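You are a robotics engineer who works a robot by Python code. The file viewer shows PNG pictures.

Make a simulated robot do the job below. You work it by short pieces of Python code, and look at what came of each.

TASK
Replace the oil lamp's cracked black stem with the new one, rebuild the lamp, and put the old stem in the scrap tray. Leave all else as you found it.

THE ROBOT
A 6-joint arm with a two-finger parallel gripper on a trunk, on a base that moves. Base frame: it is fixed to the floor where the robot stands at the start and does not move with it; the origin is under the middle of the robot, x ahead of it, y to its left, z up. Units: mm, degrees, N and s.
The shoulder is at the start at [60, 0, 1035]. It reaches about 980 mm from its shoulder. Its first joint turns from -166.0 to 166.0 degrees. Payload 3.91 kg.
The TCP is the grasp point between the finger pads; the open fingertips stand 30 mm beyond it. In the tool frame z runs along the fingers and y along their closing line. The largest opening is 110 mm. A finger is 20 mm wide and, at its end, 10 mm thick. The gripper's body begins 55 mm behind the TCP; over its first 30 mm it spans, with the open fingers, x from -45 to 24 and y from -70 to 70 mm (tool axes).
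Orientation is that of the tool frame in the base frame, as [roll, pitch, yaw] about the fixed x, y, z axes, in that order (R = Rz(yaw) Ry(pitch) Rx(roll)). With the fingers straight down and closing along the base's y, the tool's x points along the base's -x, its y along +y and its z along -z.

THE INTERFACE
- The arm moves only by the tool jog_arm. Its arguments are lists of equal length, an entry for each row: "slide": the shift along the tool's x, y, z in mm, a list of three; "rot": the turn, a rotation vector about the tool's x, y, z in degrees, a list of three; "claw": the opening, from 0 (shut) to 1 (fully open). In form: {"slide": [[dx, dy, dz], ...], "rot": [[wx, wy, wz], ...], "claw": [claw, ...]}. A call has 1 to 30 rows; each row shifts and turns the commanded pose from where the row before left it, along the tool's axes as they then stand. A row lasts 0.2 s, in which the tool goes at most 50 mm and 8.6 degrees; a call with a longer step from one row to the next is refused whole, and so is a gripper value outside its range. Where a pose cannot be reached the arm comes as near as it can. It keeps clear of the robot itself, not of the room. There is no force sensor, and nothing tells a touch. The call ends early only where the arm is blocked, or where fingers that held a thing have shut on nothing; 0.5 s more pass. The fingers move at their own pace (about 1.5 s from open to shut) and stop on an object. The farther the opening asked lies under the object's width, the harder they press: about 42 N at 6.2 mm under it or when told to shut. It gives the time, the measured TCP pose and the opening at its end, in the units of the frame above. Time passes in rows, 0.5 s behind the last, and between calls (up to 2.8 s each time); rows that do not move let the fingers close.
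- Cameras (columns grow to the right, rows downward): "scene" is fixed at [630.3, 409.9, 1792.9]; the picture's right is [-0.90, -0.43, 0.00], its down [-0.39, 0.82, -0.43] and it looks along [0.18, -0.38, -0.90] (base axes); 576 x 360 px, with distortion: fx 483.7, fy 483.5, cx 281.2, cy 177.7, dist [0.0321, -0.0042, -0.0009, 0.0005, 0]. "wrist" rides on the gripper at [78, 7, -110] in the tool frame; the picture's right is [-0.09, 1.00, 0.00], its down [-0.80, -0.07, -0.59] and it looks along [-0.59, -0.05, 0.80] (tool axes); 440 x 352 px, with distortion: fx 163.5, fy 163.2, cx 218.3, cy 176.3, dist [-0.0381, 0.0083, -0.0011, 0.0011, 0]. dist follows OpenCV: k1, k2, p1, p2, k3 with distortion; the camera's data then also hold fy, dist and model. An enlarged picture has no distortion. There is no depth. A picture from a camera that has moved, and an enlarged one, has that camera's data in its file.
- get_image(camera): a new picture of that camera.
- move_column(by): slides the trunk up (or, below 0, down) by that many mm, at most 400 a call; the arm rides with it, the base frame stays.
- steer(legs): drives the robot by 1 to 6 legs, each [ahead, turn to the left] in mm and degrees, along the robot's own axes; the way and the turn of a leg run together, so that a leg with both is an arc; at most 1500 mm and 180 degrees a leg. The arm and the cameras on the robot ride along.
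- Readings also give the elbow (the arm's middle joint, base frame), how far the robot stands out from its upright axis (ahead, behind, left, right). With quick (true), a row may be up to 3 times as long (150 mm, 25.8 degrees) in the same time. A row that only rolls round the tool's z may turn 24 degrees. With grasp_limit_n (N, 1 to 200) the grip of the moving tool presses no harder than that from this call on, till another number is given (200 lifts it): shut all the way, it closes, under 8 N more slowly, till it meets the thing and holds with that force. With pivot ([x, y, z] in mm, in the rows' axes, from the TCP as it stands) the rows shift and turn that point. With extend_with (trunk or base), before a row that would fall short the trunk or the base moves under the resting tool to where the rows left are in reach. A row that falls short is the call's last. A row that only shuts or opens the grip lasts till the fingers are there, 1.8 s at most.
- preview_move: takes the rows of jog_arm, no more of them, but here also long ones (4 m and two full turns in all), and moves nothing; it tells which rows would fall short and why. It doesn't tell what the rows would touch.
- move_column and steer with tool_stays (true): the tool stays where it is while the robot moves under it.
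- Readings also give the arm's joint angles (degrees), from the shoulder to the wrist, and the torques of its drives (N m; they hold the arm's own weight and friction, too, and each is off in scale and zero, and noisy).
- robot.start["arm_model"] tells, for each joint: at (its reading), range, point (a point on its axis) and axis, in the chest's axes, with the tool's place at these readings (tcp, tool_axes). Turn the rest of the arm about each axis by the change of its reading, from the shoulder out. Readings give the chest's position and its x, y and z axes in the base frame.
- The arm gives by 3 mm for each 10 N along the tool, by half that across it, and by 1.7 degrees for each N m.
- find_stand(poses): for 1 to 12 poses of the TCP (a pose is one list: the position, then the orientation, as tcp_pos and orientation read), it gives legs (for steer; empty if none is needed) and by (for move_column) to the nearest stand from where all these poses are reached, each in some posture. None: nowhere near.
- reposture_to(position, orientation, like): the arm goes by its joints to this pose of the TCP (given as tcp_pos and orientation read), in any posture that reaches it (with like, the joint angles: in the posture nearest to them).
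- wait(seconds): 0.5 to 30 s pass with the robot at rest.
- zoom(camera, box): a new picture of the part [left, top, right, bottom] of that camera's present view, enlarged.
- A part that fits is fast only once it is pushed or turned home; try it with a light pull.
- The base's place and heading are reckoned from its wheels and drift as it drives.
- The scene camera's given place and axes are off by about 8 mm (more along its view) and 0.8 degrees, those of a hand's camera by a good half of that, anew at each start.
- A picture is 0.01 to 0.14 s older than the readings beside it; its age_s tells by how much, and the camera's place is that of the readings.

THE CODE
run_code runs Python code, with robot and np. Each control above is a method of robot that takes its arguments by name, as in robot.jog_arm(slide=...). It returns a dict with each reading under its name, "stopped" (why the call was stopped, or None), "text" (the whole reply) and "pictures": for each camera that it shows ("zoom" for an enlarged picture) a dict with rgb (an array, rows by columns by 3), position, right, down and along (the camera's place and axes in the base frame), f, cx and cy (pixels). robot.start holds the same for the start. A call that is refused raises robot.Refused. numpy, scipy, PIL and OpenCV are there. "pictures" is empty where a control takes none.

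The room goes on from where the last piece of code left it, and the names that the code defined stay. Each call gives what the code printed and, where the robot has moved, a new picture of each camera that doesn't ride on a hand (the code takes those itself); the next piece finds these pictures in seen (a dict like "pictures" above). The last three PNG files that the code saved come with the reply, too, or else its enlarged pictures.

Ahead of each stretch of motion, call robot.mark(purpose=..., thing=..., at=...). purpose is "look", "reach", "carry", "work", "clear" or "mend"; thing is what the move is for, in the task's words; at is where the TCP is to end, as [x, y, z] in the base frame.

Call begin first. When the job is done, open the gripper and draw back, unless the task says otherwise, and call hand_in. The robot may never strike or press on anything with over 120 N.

Request:
begin()

```text
The code runs in /workdir/runs/start0.
clock: 0.0
tcp_pos: [359.6, 156.0, 1146.3]
orientation: [180.0, 0.0, -180.0]
opening: 109.9
joint angles: [-27.5, -8.9, 0.0, 117.9, 0.0, 71.0, 27.5]
joint torques: [0.46, -8.58, 1.08, -10.32, 0.12, 0.06, 0.04]
elbow: [37.0, -10.0, 1435.6]
trunk travel left (down, up): [-460.0, 150.0]
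robot x, y, heading: [1.2, -1.6, -0.1]
stands out: [412.0, 260.0, 263.0, 263.0]
chest position: [-0.4, -0.9, 1035.0]
chest axes: [[1.0, 0.0, 0.0], [0.0, 1.0, 0.0], [0.0, 0.0, 1.0]]
at 0 s; pictures: scene
```

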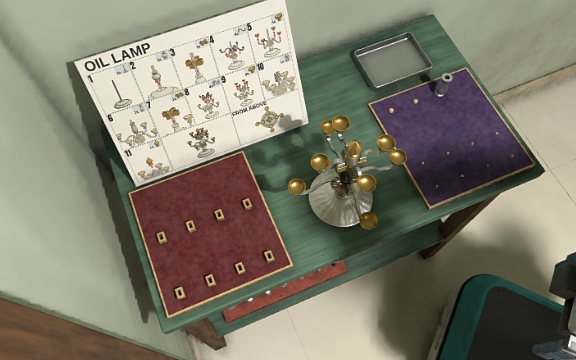

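```python
from PIL import Image
import cv2
print(robot.start.keys())
print(robot.start['arm_model'])
def sv(p,name,scale=1):
    im=Image.fromarray(p['rgb'])
    if scale!=1: im=im.resize((int(im.width*scale),int(im.height*scale)),Image.LANCZOS)
    im.save(name)
z=robot.zoom(camera='scene',box=[70,0,320,190])
print({k:v for k,v in z['pictures']['zoom'].items() if k!='rgb'}, z['pictures']['zoom']['rgb'].shape)
sv(z['pictures']['zoom'],'a.png',2)
z=robot.zoom(camera='scene',box=[275,100,425,240])
sv(z['pictures']['zoom'],'b.png',2)
w=robot.get_image(camera='wrist')
sv(w['pictures']['wrist'],'c.png',2)
```

```text
dict_keys(['stopped', 'text', 'clock', 'tcp_pos', 'orientation', 'opening', 'joint angles', 'joint torques', 'elbow', 'trunk travel left (down, up)', 'robot x, y, heading', 'stands out', 'chest position', 'chest axes', 'pictures', 'arm_model'])
{'at': [-27.51, -8.89, 0.0, 117.88, 0.0, 71.01, 27.51], 'range': [[-164.0, 164.0], [-84.0, 118.0], [0.0, 0.0], [2.0, 147.0], [-164.0, 164.0], [-115.0, 115.0], [-172.0, 172.0]], 'point': [[60.0, 0.0, -159.8], [60.0, 0.0, 0.2], [43.5, -8.6, 118.7], [38.3, -11.3, 401.2], [148.5, 46.1, 398.4], [359.5, 155.9, 316.5], [359.5, 155.9, 246.5]], 'axis': [[0.0, 0.0, -1.0], [-0.4619, 0.8869, 0.0], [0.0, 0.0, 0.0], [-0.4619, 0.8869, 0.0], [0.8386, 0.4367, -0.3255], [-0.4619, 0.8869, -0.0001], [0.0, -0.0001, -1.0]], 'slides': [False, False, False, False, False, False, False], 'tcp': [359.5, 155.9, 111.5], 'tool_axes': [[-1.0, 0.0, 0.0], [0.0, 1.0, -0.0001], [0.0, -0.0001, -1.0]]}
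{'position': array([ 630.3,  409.9, 1792.9]), 'right': array([-0.901 , -0.4339,  0.    ]), 'down': array([-0.3926,  0.8153, -0.4257]), 'along': array([ 0.1847, -0.3835, -0.9049]), 'f': 916.6, 'cx': 450.2, 'cy': 334.9, 'age_s': 0.076} (358, 576, 3)
at 0 s; pictures: a.png, b.png, c.png
```

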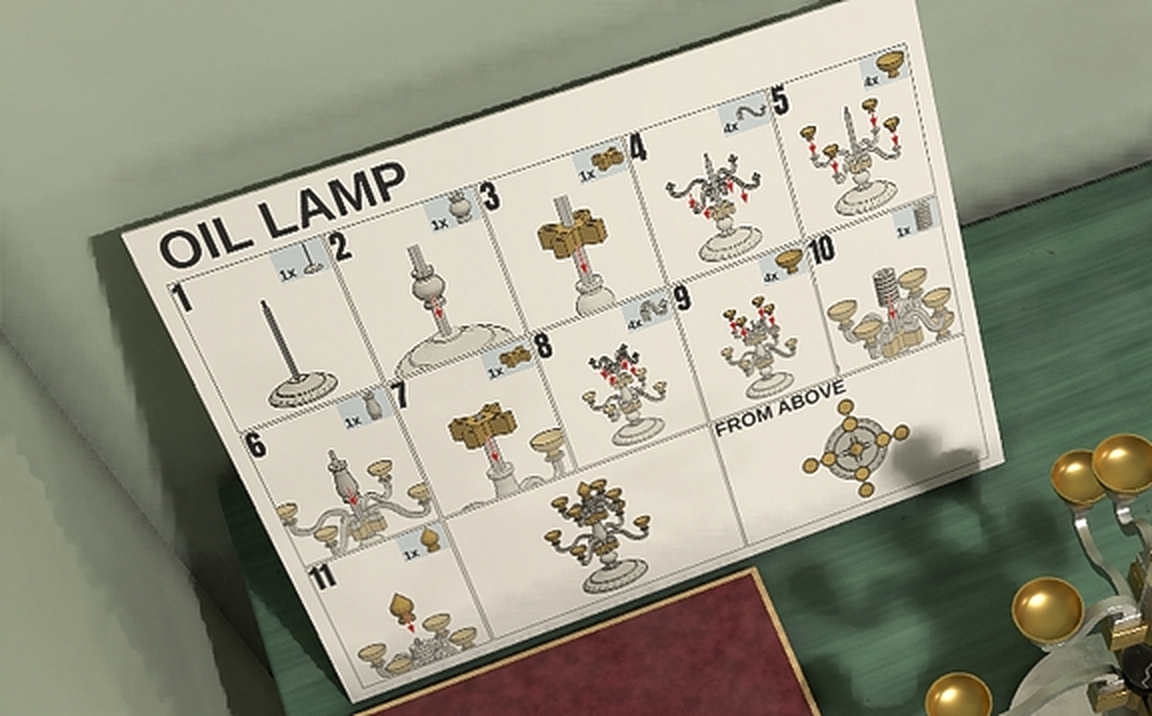

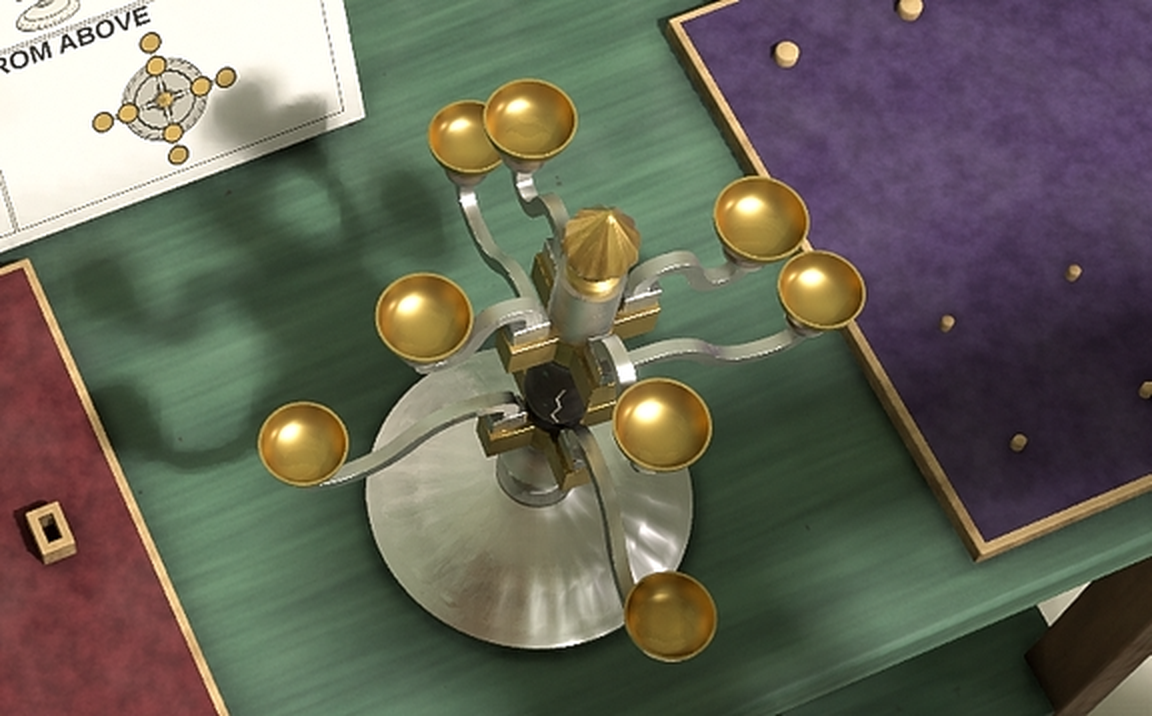

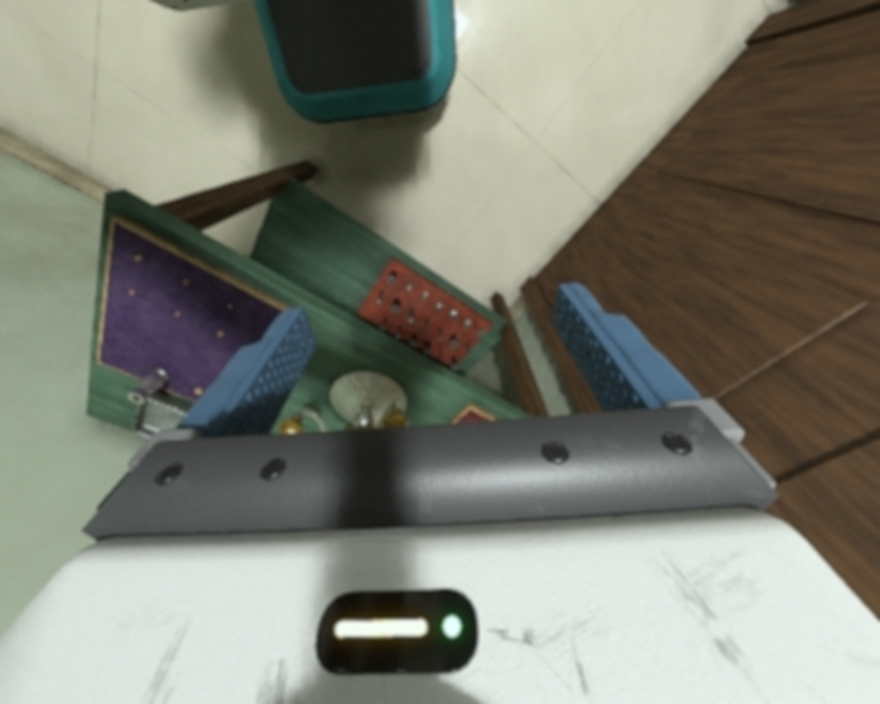

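```python
def zm(box,name,cam='scene',scale=2):
    z=robot.zoom(camera=cam,box=box)['pictures']['zoom']
    sv(z,name,scale); return z
zm([100,30,220,105],'a.png');zm([185,0,305,75],'b.png');zm([108,90,228,165],'c.png')
```

```text
at 0 s; pictures: a.png, b.png, c.png
```

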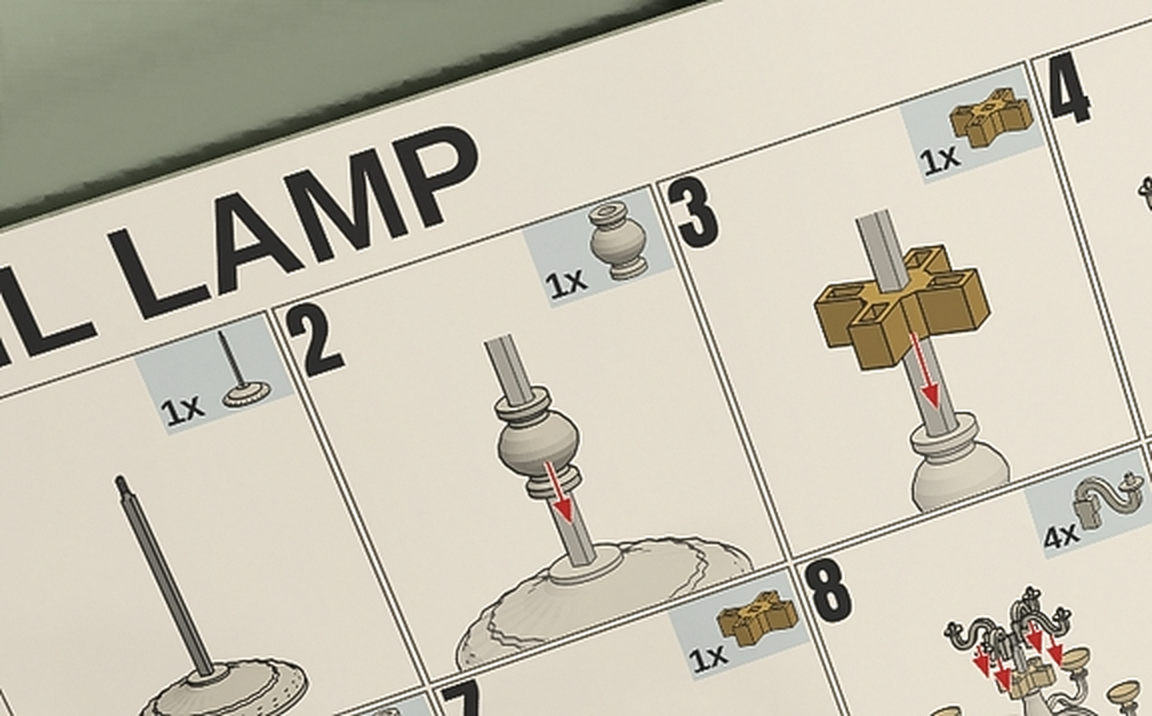

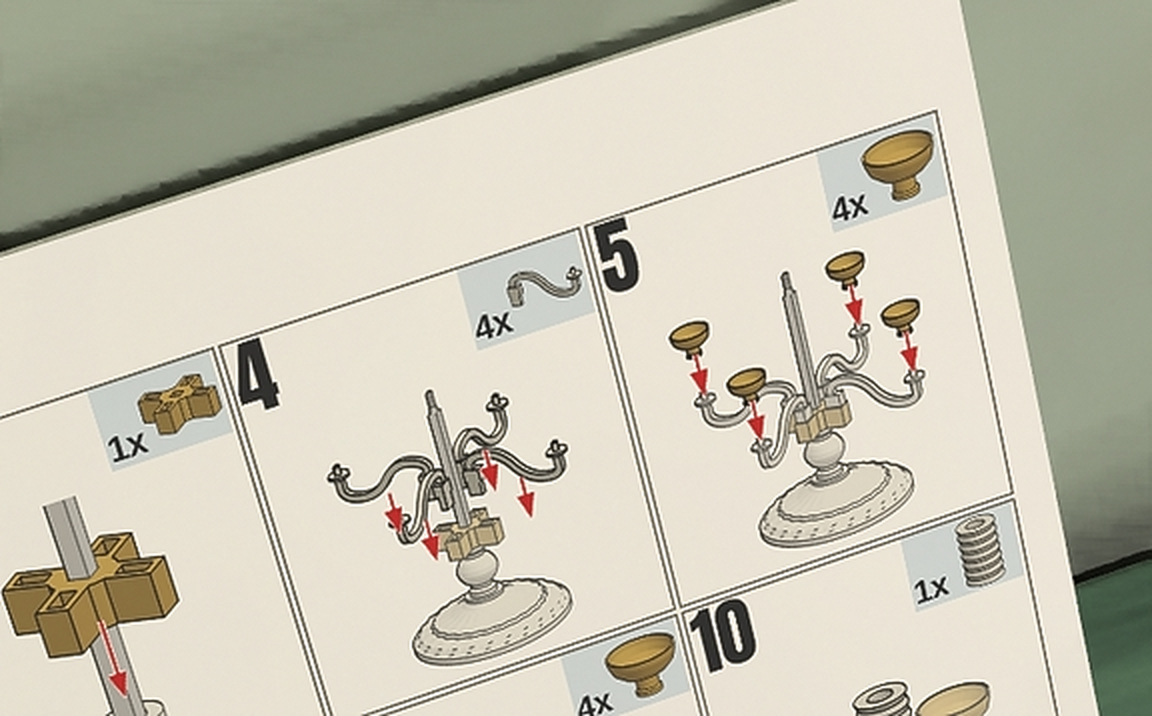

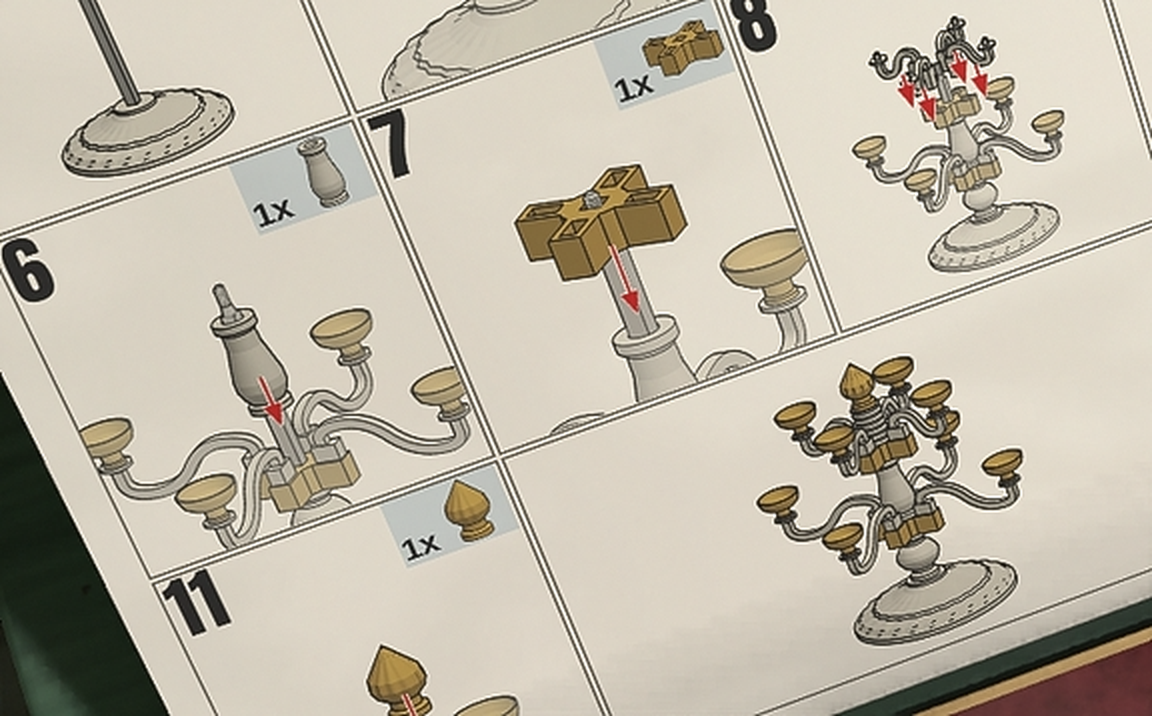

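```python
zm([345,25,545,215],'a.png');zm([120,145,310,325],'b.png');zm([380,55,476,115],'c.png')
```

```text
at 0 s; pictures: a.png, b.png, c.png
```

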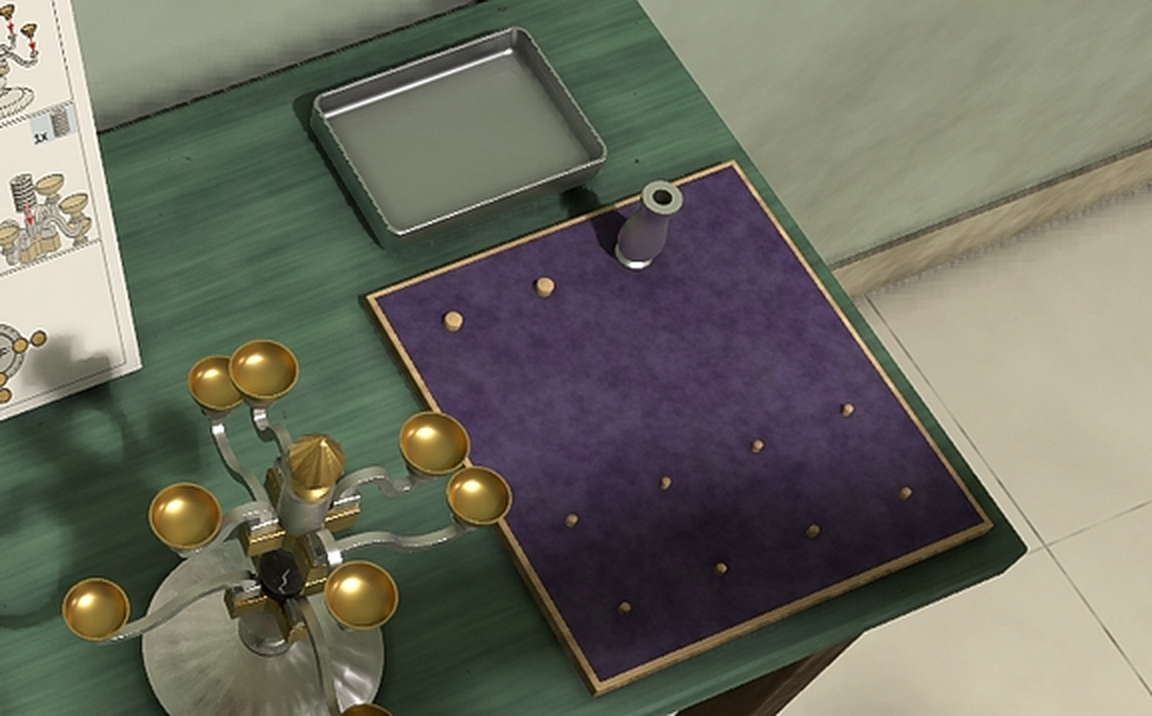

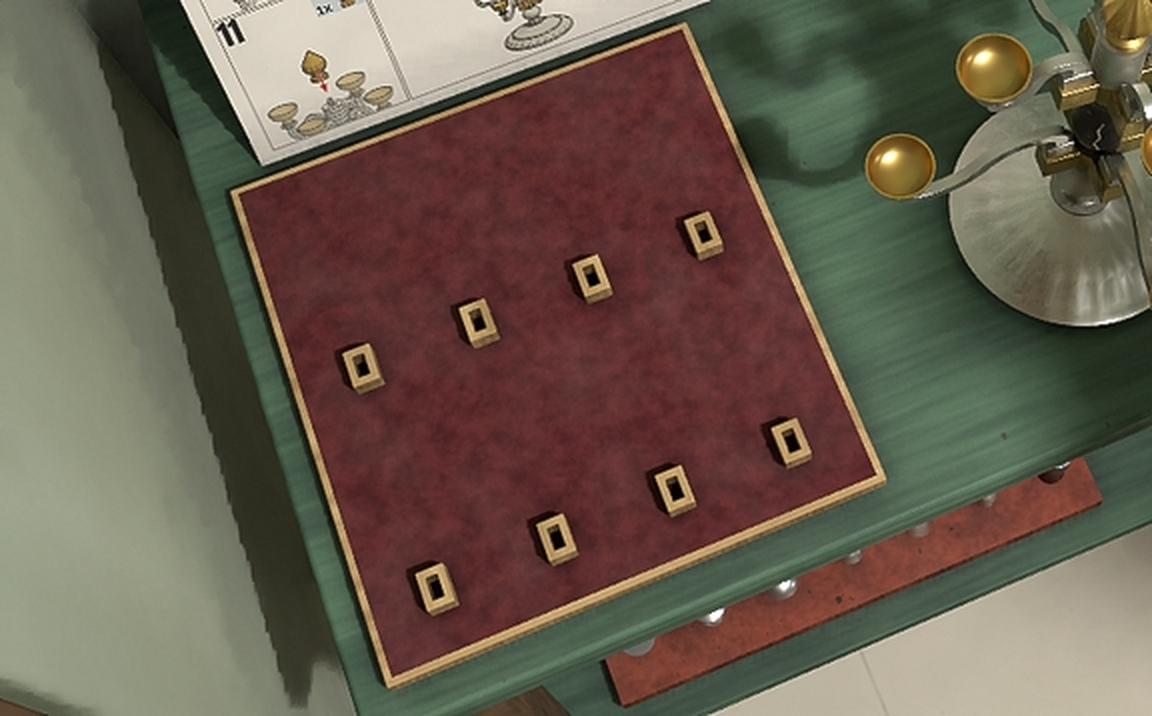

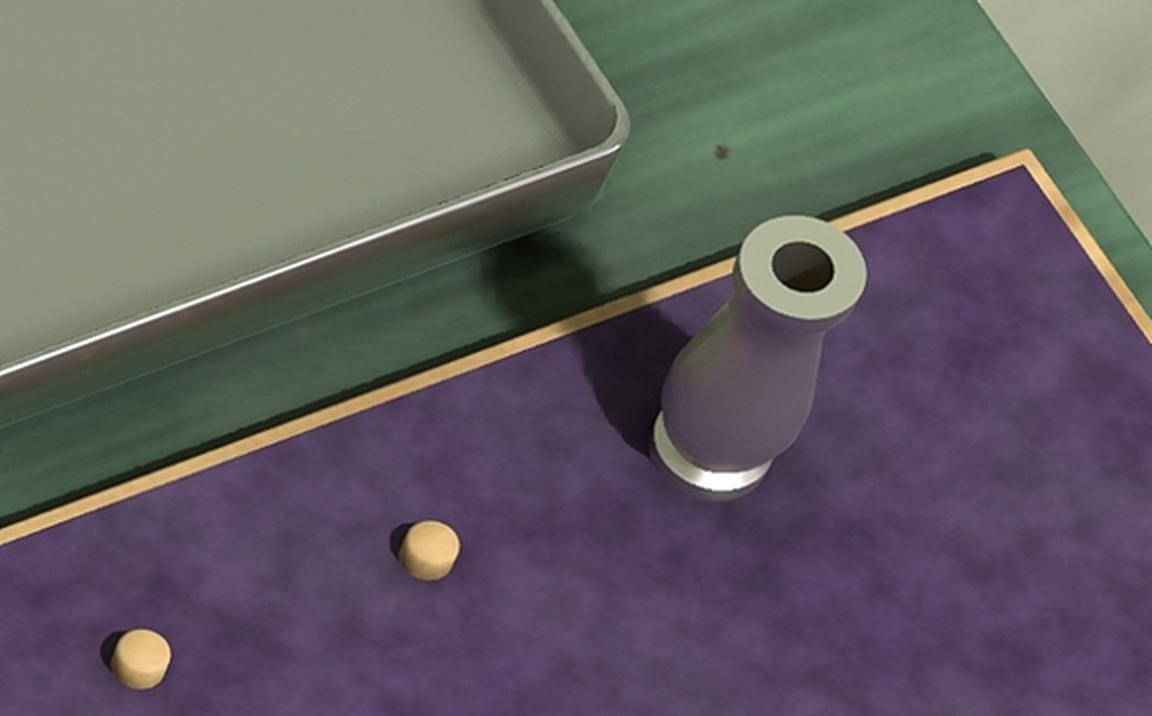

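```python
zm([300,110,396,170],'a.png');zm([300,150,396,210],'b.png');zm([210,40,306,100],'c.png')
```

```text
at 0 s; pictures: a.png, b.png, c.png
```

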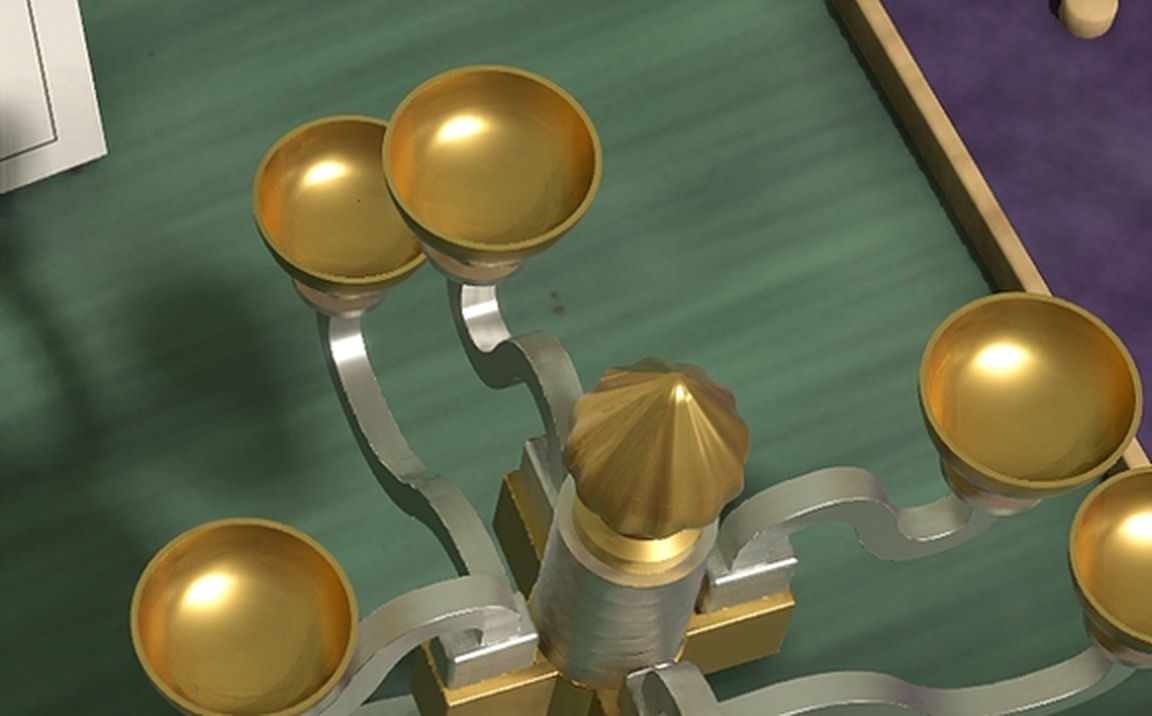

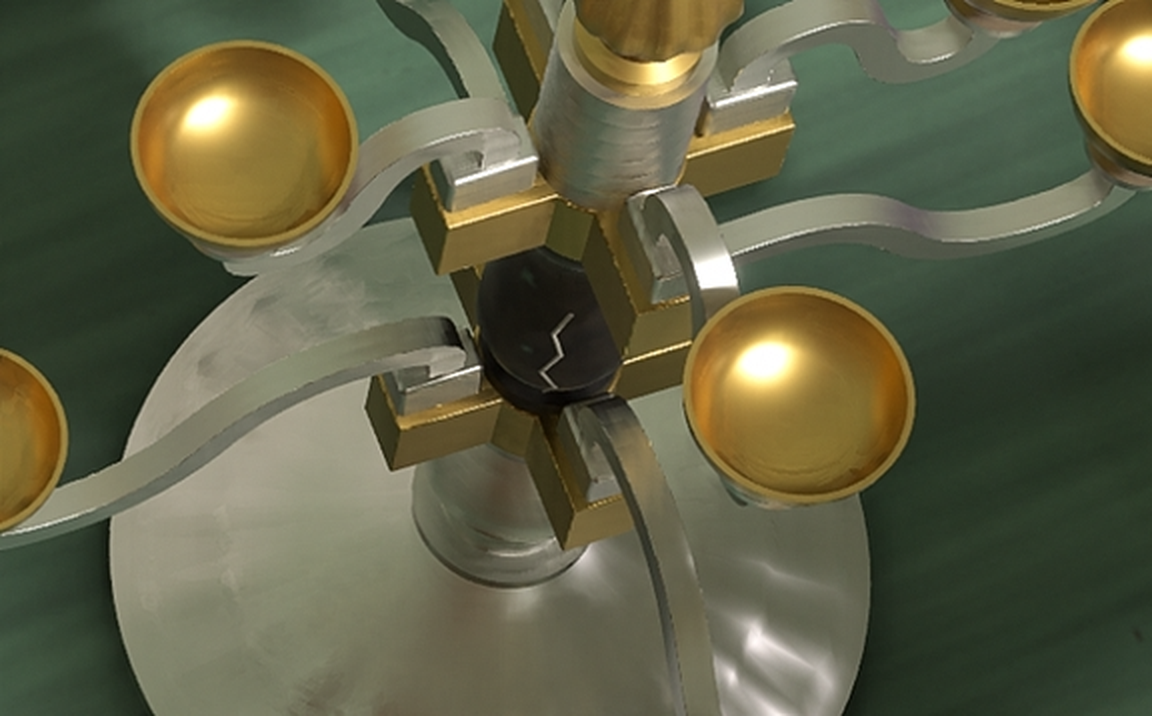

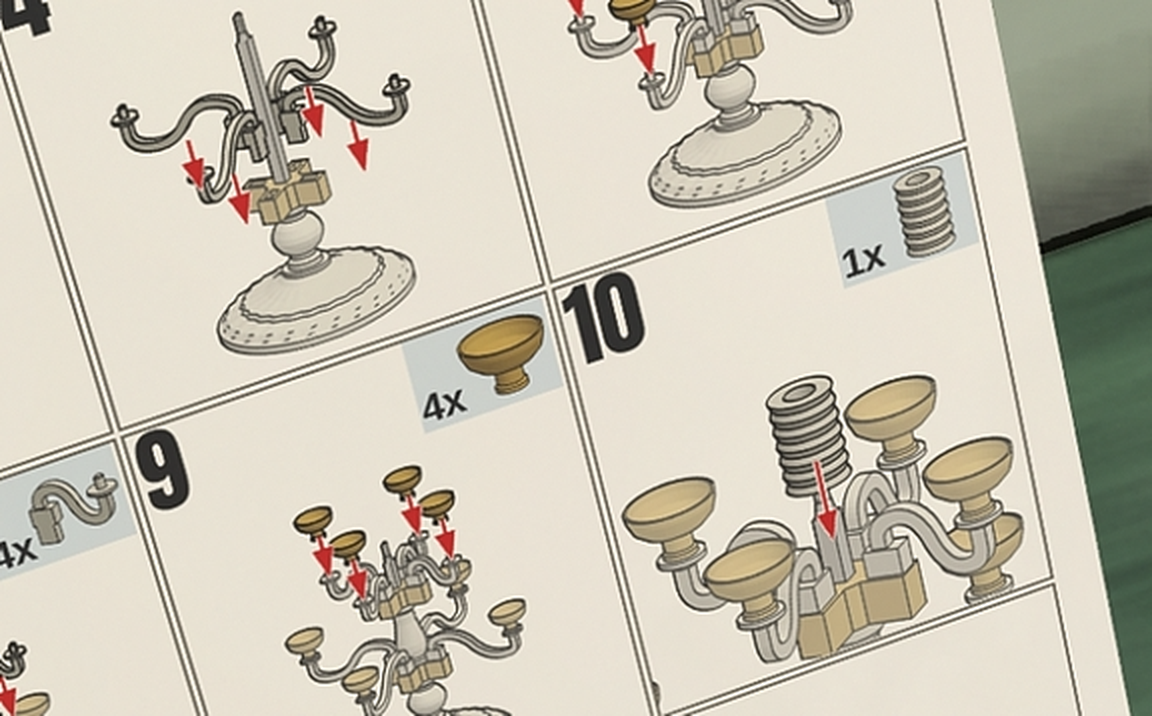

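```python
W0a=zm([40,95,160,191],'a.png','wrist');W0b=zm([130,165,220,237],'b.png','wrist');zm([120,135,184,185],'c.png')
print({k:v for k,v in W0a.items() if k!='rgb'},W0a['rgb'].shape)
```

```text
{'position': array([ 282.3,  162.2, 1258.9]), 'right': array([ 0.0873,  0.9962, -0.001 ]), 'down': array([ 0.8006, -0.0696,  0.5951]), 'along': array([ 0.5928, -0.0528, -0.8036]), 'f': 564.2, 'cx': 642.4, 'cy': 294.3, 'age_s': 0.042} (351, 440, 3)
at 0 s; pictures: a.png, b.png, c.png
```

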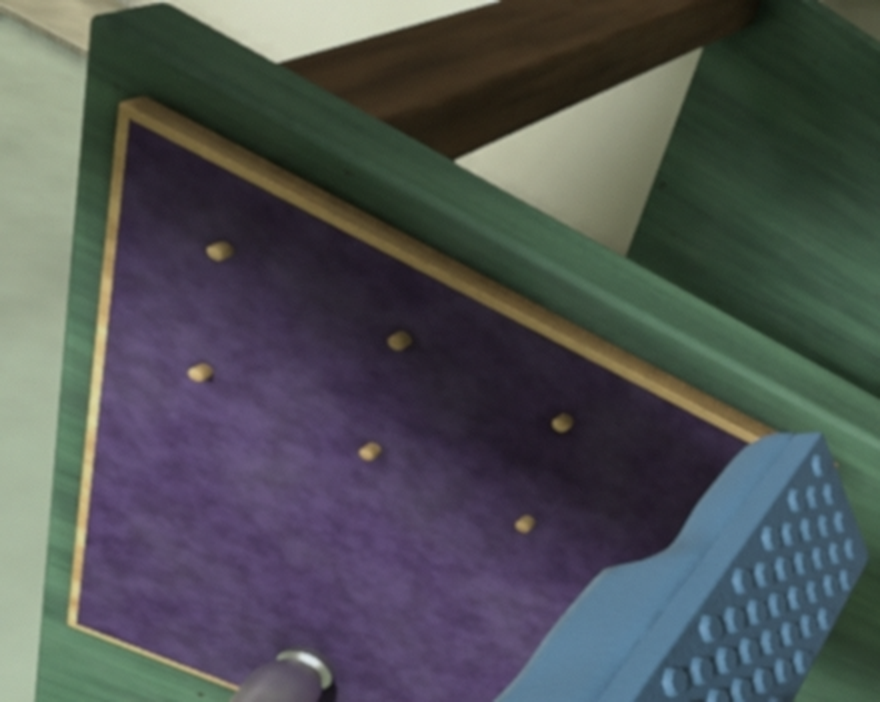

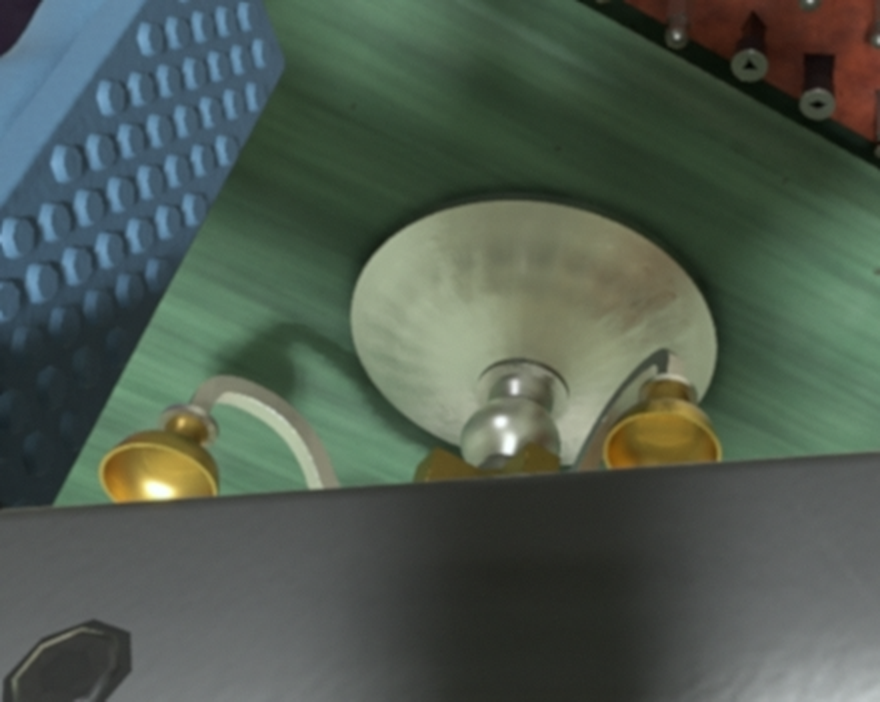

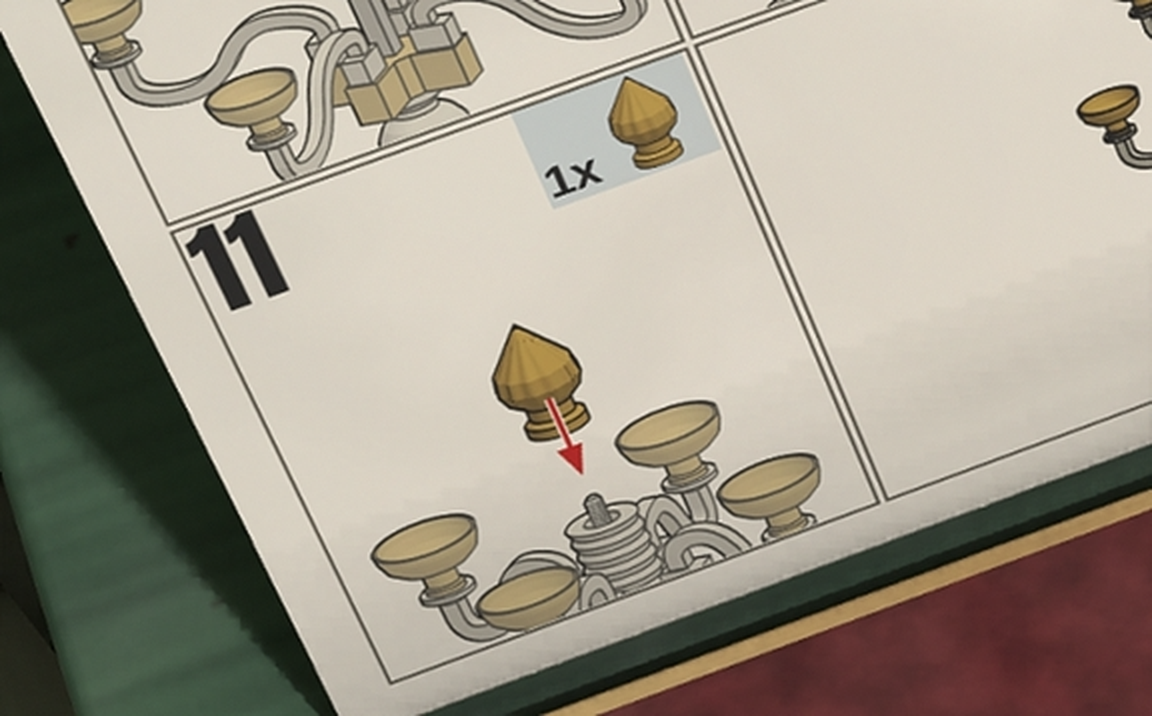

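```python
from scipy.spatial.transform import Rotation as Rot
from scipy.optimize import least_squares
np.set_printoptions(precision=2,suppress=True,linewidth=150)
def ray(p,uv,s=2):
    u=(uv[0]+.5)/s-.5; v=(uv[1]+.5)/s-.5
    d=p['along']+(u-p['cx'])/p['f']*p['right']+(v-p['cy'])/p['f']*p['down']
    return np.array(p['position'],float),d/np.linalg.norm(d)
def proj(p,X,s=2):
    d=np.asarray(X,float)-p['position']
    z=d@p['along']
    u=d@p['right']/z*p['f']+p['cx']; v=d@p['down']/z*p['f']+p['cy']
    return np.stack([(u+.5)*s-.5,(v+.5)*s-.5],-1)
def tri(rs):
    A=np.zeros((3,3));b=np.zeros(3)
    for o,d in rs:
        M=np.eye(3)-np.outer(d,d);A+=M;b+=M@o
    X=np.linalg.solve(A,b)
    return X,np.array([np.linalg.norm(np.cross(X-o,d)) for o,d in rs])
def onz(p,uv,z,s=2):
    o,d=ray(p,uv,s); return o+d*(z-o[2])/d[2]
def Z(box,cam='scene'): return robot.zoom(camera=cam,box=box)['pictures']['zoom']
Sp=Z([345,25,545,215]); Sl=Z([275,100,425,240]); Sr=Z([120,145,310,325]); St=Z([300,110,396,170]); Sm=Z([300,150,396,210]); Sn=Z([380,55,476,115])
pairs={'p_n4':((907,492),(216,251)),'p_n3':((814,530),(397,342)),'p_n2':((722,567),(561,424)),'p_f4':((848,408),(198,373)),'p_f3':((758,444),(368,452)),'p_f2':((666,481),(523,525)),'c_nr':((993,523),(120,103)),'c_fr':((734,160),(68,626)),'cupL':((480,495),(158,475))}
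for k,(a,b) in pairs.items():
    print(k,*tri([ray(Sp,a),ray(W0b if k=='cupL' else W0a,b)]))
print('cupN',*tri([ray(Sl,(671,616)),ray(W0b,(663,446))]))
print('base',*tri([ray(Sl,(529,495)),ray(W0b,(533,332))]))
Image.new('RGB',(8,8)).save('a.png')
```

```text
p_n4 [ 393.78 -251.54  849.96] [5.3 5.3]
p_n3 [ 434.9  -204.54  849.52] [4.9 4.9]
p_n2 [ 475.39 -157.85  849.91] [5.39 5.39]
p_f4 [ 439.82 -291.28  850.15] [5.79 5.79]
p_f3 [ 480.42 -244.33  850.08] [5.69 5.69]
p_f2 [ 521.12 -197.1   850.44] [5.43 5.43]
c_nr [ 342.42 -257.82  843.08] [5.54 5.54]
c_fr [ 554.25 -434.76  852.71] [7.13 7.13]
cupL [616.66 -76.4  961.07] [5.04 5.04]
cupN [619.14  70.66 959.63] [5.15 5.15]
base [690.87  -4.64 835.02] [5.78 5.78]
at 0 s; pictures: a.png
```

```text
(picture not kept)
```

```python
import os
os.remove('a.png')
low=[(303.5,444),(671,616),(822,289.5),(470,136)]
up=[(424.5,317),(663,425),(761.5,219.5),(531,120)]
L=np.array([onz(Sl,u,960) for u in low]);c=L.mean(0);print(L,c,np.linalg.norm(L-c,axis=1),np.degrees(np.arctan2(*(L-c)[:,[1,0]].T)))
def onaxis(p,uv,c,s=2):
    o,d=ray(p,uv,s); t=((c[:2]-o[:2])@d[:2])/(d[:2]@d[:2]); return o+t*d
for z in (1020,1030,1040,1050,1060):
    U=np.array([onz(Sl,u,z) for u in up]);cu=U.mean(0);print(cu,np.linalg.norm(U-cu,axis=1),np.degrees(np.arctan2(*(U-cu)[:,[1,0]].T)))
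print('tip',onaxis(St,(679,378),c),'bulge',onaxis(St,(657,448),c),'ribtop',onaxis(St,(637,518),c), 'base',onaxis(Sl,(529,495),c))
def size(p,px,X): return px/2/p['f']*((np.array(X)-p['position'])@p['along'])
print('cup',size(St,220,[691,-5,1040]),'fin',size(St,182,[691,-5,1050]),'rib',size(St,162,[691,-5,1030]),'base',size(Sl,328,[691,-5,835]),'black',size(Sm,146,[691,-5,940]))
b=onz(Sn,(712,443),840);print('newstem',b,onaxis(Sn,(803,266),b),size(Sn,127,b+[0,0,70]),size(Sn,61,b+[0,0,70]),size(Sn,150,b+[0,0,30]))
```

```text
[[766.12  61.19 960.  ]
 [619.64  65.26 960.  ]
 [615.99 -82.38 960.  ]
 [763.1  -86.7  960.  ]] [691.21 -10.66 960.  ] [103.79 104.33 103.94 104.64] [  43.8   133.31 -136.37  -46.61]
[ 692.31  -20.23 1020.  ] [63.92 64.1  63.8  63.99] [  43.47  133.43 -136.43  -46.68]
[ 691.51  -14.66 1030.  ] [63.09 63.28 62.97 63.16] [  43.47  133.43 -136.43  -46.68]
[ 690.71   -9.1  1040.  ] [62.26 62.45 62.15 62.33] [  43.47  133.43 -136.43  -46.68]
[ 689.91   -3.53 1050.  ] [61.44 61.62 61.32 61.5 ] [  43.47  133.43 -136.43  -46.68]
[ 689.1     2.03 1060.  ] [60.61 60.79 60.5  60.68] [  43.47  133.43 -136.43  -46.68]
tip [ 690.89  -10.7  1075.37] bulge [ 691.17  -10.66 1054.57] ribtop [ 691.18  -10.66 1032.96] base [691.33 -10.64 835.68]
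cup 32.420388129434166 fin 26.535519691988238 rib 24.126861273576747 base 137.30156651598324 black 23.80147757397474
newstem [ 585.27 -357.37  840.  ] [ 584.95 -357.35  897.53] 23.809046622216243 11.435841290985755 29.05915995760123
at 0 s; pictures: none, as the robot has not moved
```

```python
ang=np.radians(43.45); e1=np.array([np.cos(ang),np.sin(ang),0]); e2=np.array([-np.sin(ang),np.cos(ang),0]); ez=np.array([0,0,1.])
c0=np.array([691.1,-10.66,0])
def LP(a,b,z): return c0+a*e1+b*e2+z*ez
def res(x):
    R,w,k,zt,zb,zt2,zb2=x
    P=[(LP(R,w,zt),(445,228)),(LP(R,w,zb),(440,274)),(LP(R,-w,zt),(416,170)),(LP(R,-w,zb),(411,217)),(LP(-R,w,zt),(795,124)),(LP(-R,w,zb),(779,174)),
       (LP(k,w,zt),(555,200)),(LP(w,k,zt),(596,211)),(LP(k,w,zb),(546,249)),(LP(w,k,zb),(583,261)),(LP(w,R,zt),(636,318)),
       (LP(R,w,zt2),(394,431)),(LP(R,w,zb2),(391,470)),(LP(R,-w,zt2),(369,378)),(LP(w,R,zt2),(574,513)),(LP(w,R,zb2),(563,549))]
    return np.concatenate([proj(Sm,X)-u for X,u in P])
r=least_squares(res,[30,6,12,990,970,930,910]);print(r.x,r.fun)
print(Sm['f'],Sn['f'],Sl['f'])
zm([325,160,373,190],'a.png');zm([345,130,405,168],'b.png');zm([240,62,296,97],'c.png')
```

```text
[ 28.69   5.71  10.32 998.05 981.56 921.63 907.35] [ 0.7   1.8  -5.33  2.5   3.68 -3.5  -1.87 -3.   -1.19  4.29 -1.85  2.28  2.8  -2.89  0.7   3.54 -1.06 -4.77  0.19  0.44  4.41 -0.38  3.46  3.02
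 -1.79 -1.04  4.55 -3.7   3.65  3.81  3.92  1.86]
2889.5 2893.4 1238.8
at 0 s; pictures: a.png, b.png, c.png
```

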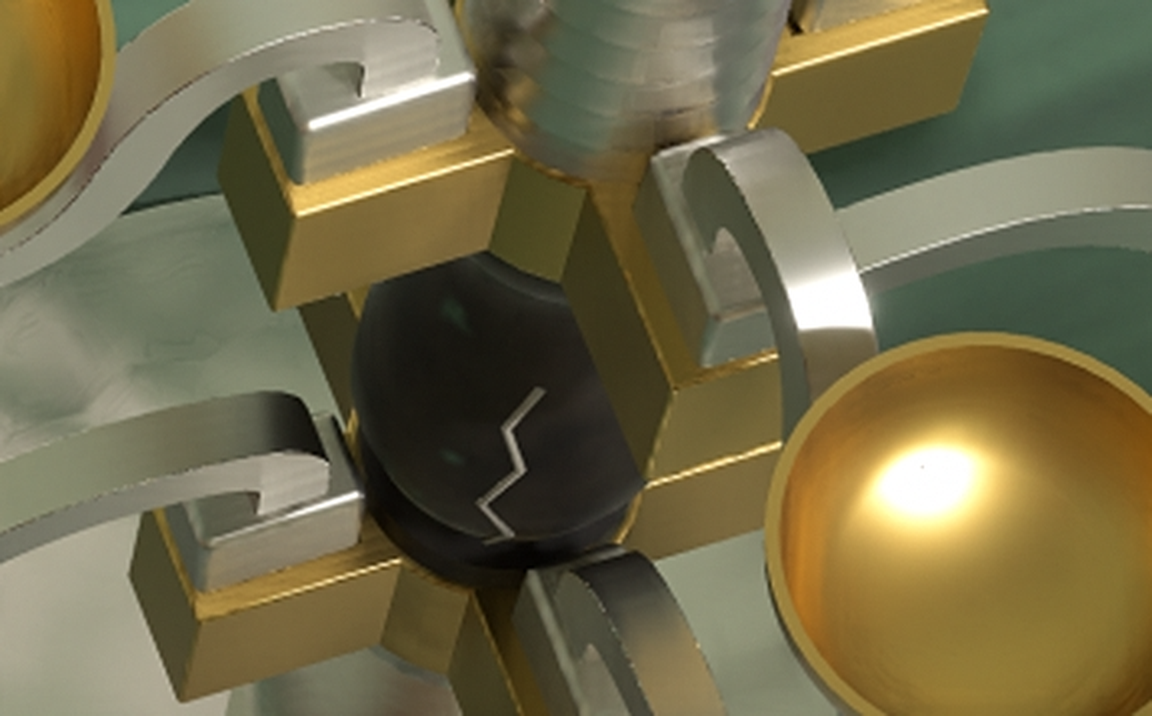

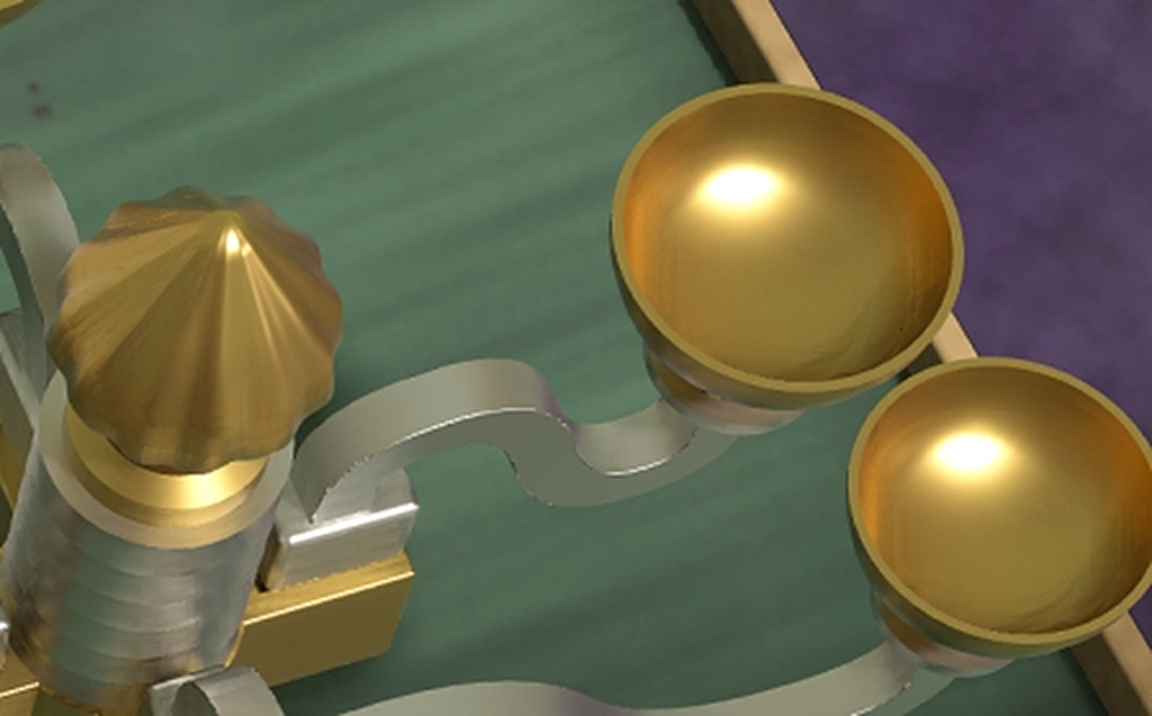

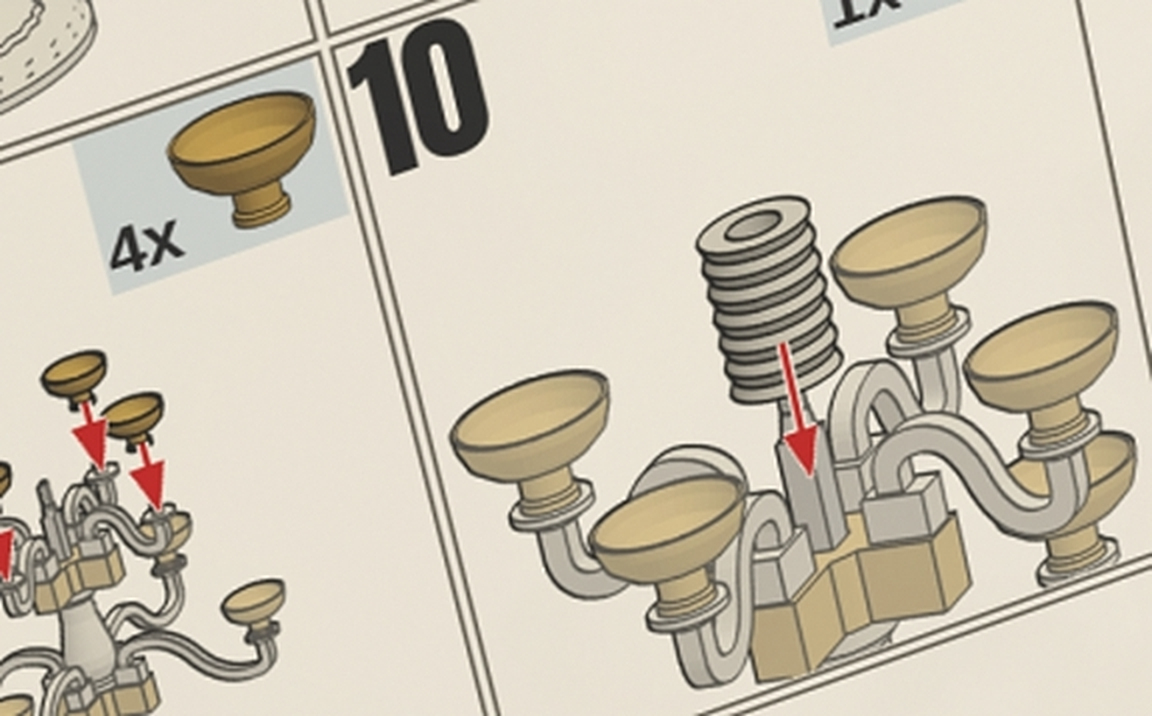

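```python
FL=zm([88,148,178,220],'a.png','wrist',3);FR=zm([268,136,358,208],'b.png','wrist',3)
W0=robot.get_image(camera='wrist');print(W0['text'])
print({k:v for k,v in FL.items() if k!='rgb'})
```

```text
taken
{'position': array([ 282.3,  162.2, 1258.9]), 'right': array([ 0.09,  1.  , -0.  ]), 'down': array([ 0.8 , -0.07,  0.6 ]), 'along': array([ 0.59, -0.05, -0.8 ]), 'f': 769.3, 'cx': 630.2, 'cy': 137.2, 'age_s': 0.042}
at 0 s; pictures: a.png, b.png
```

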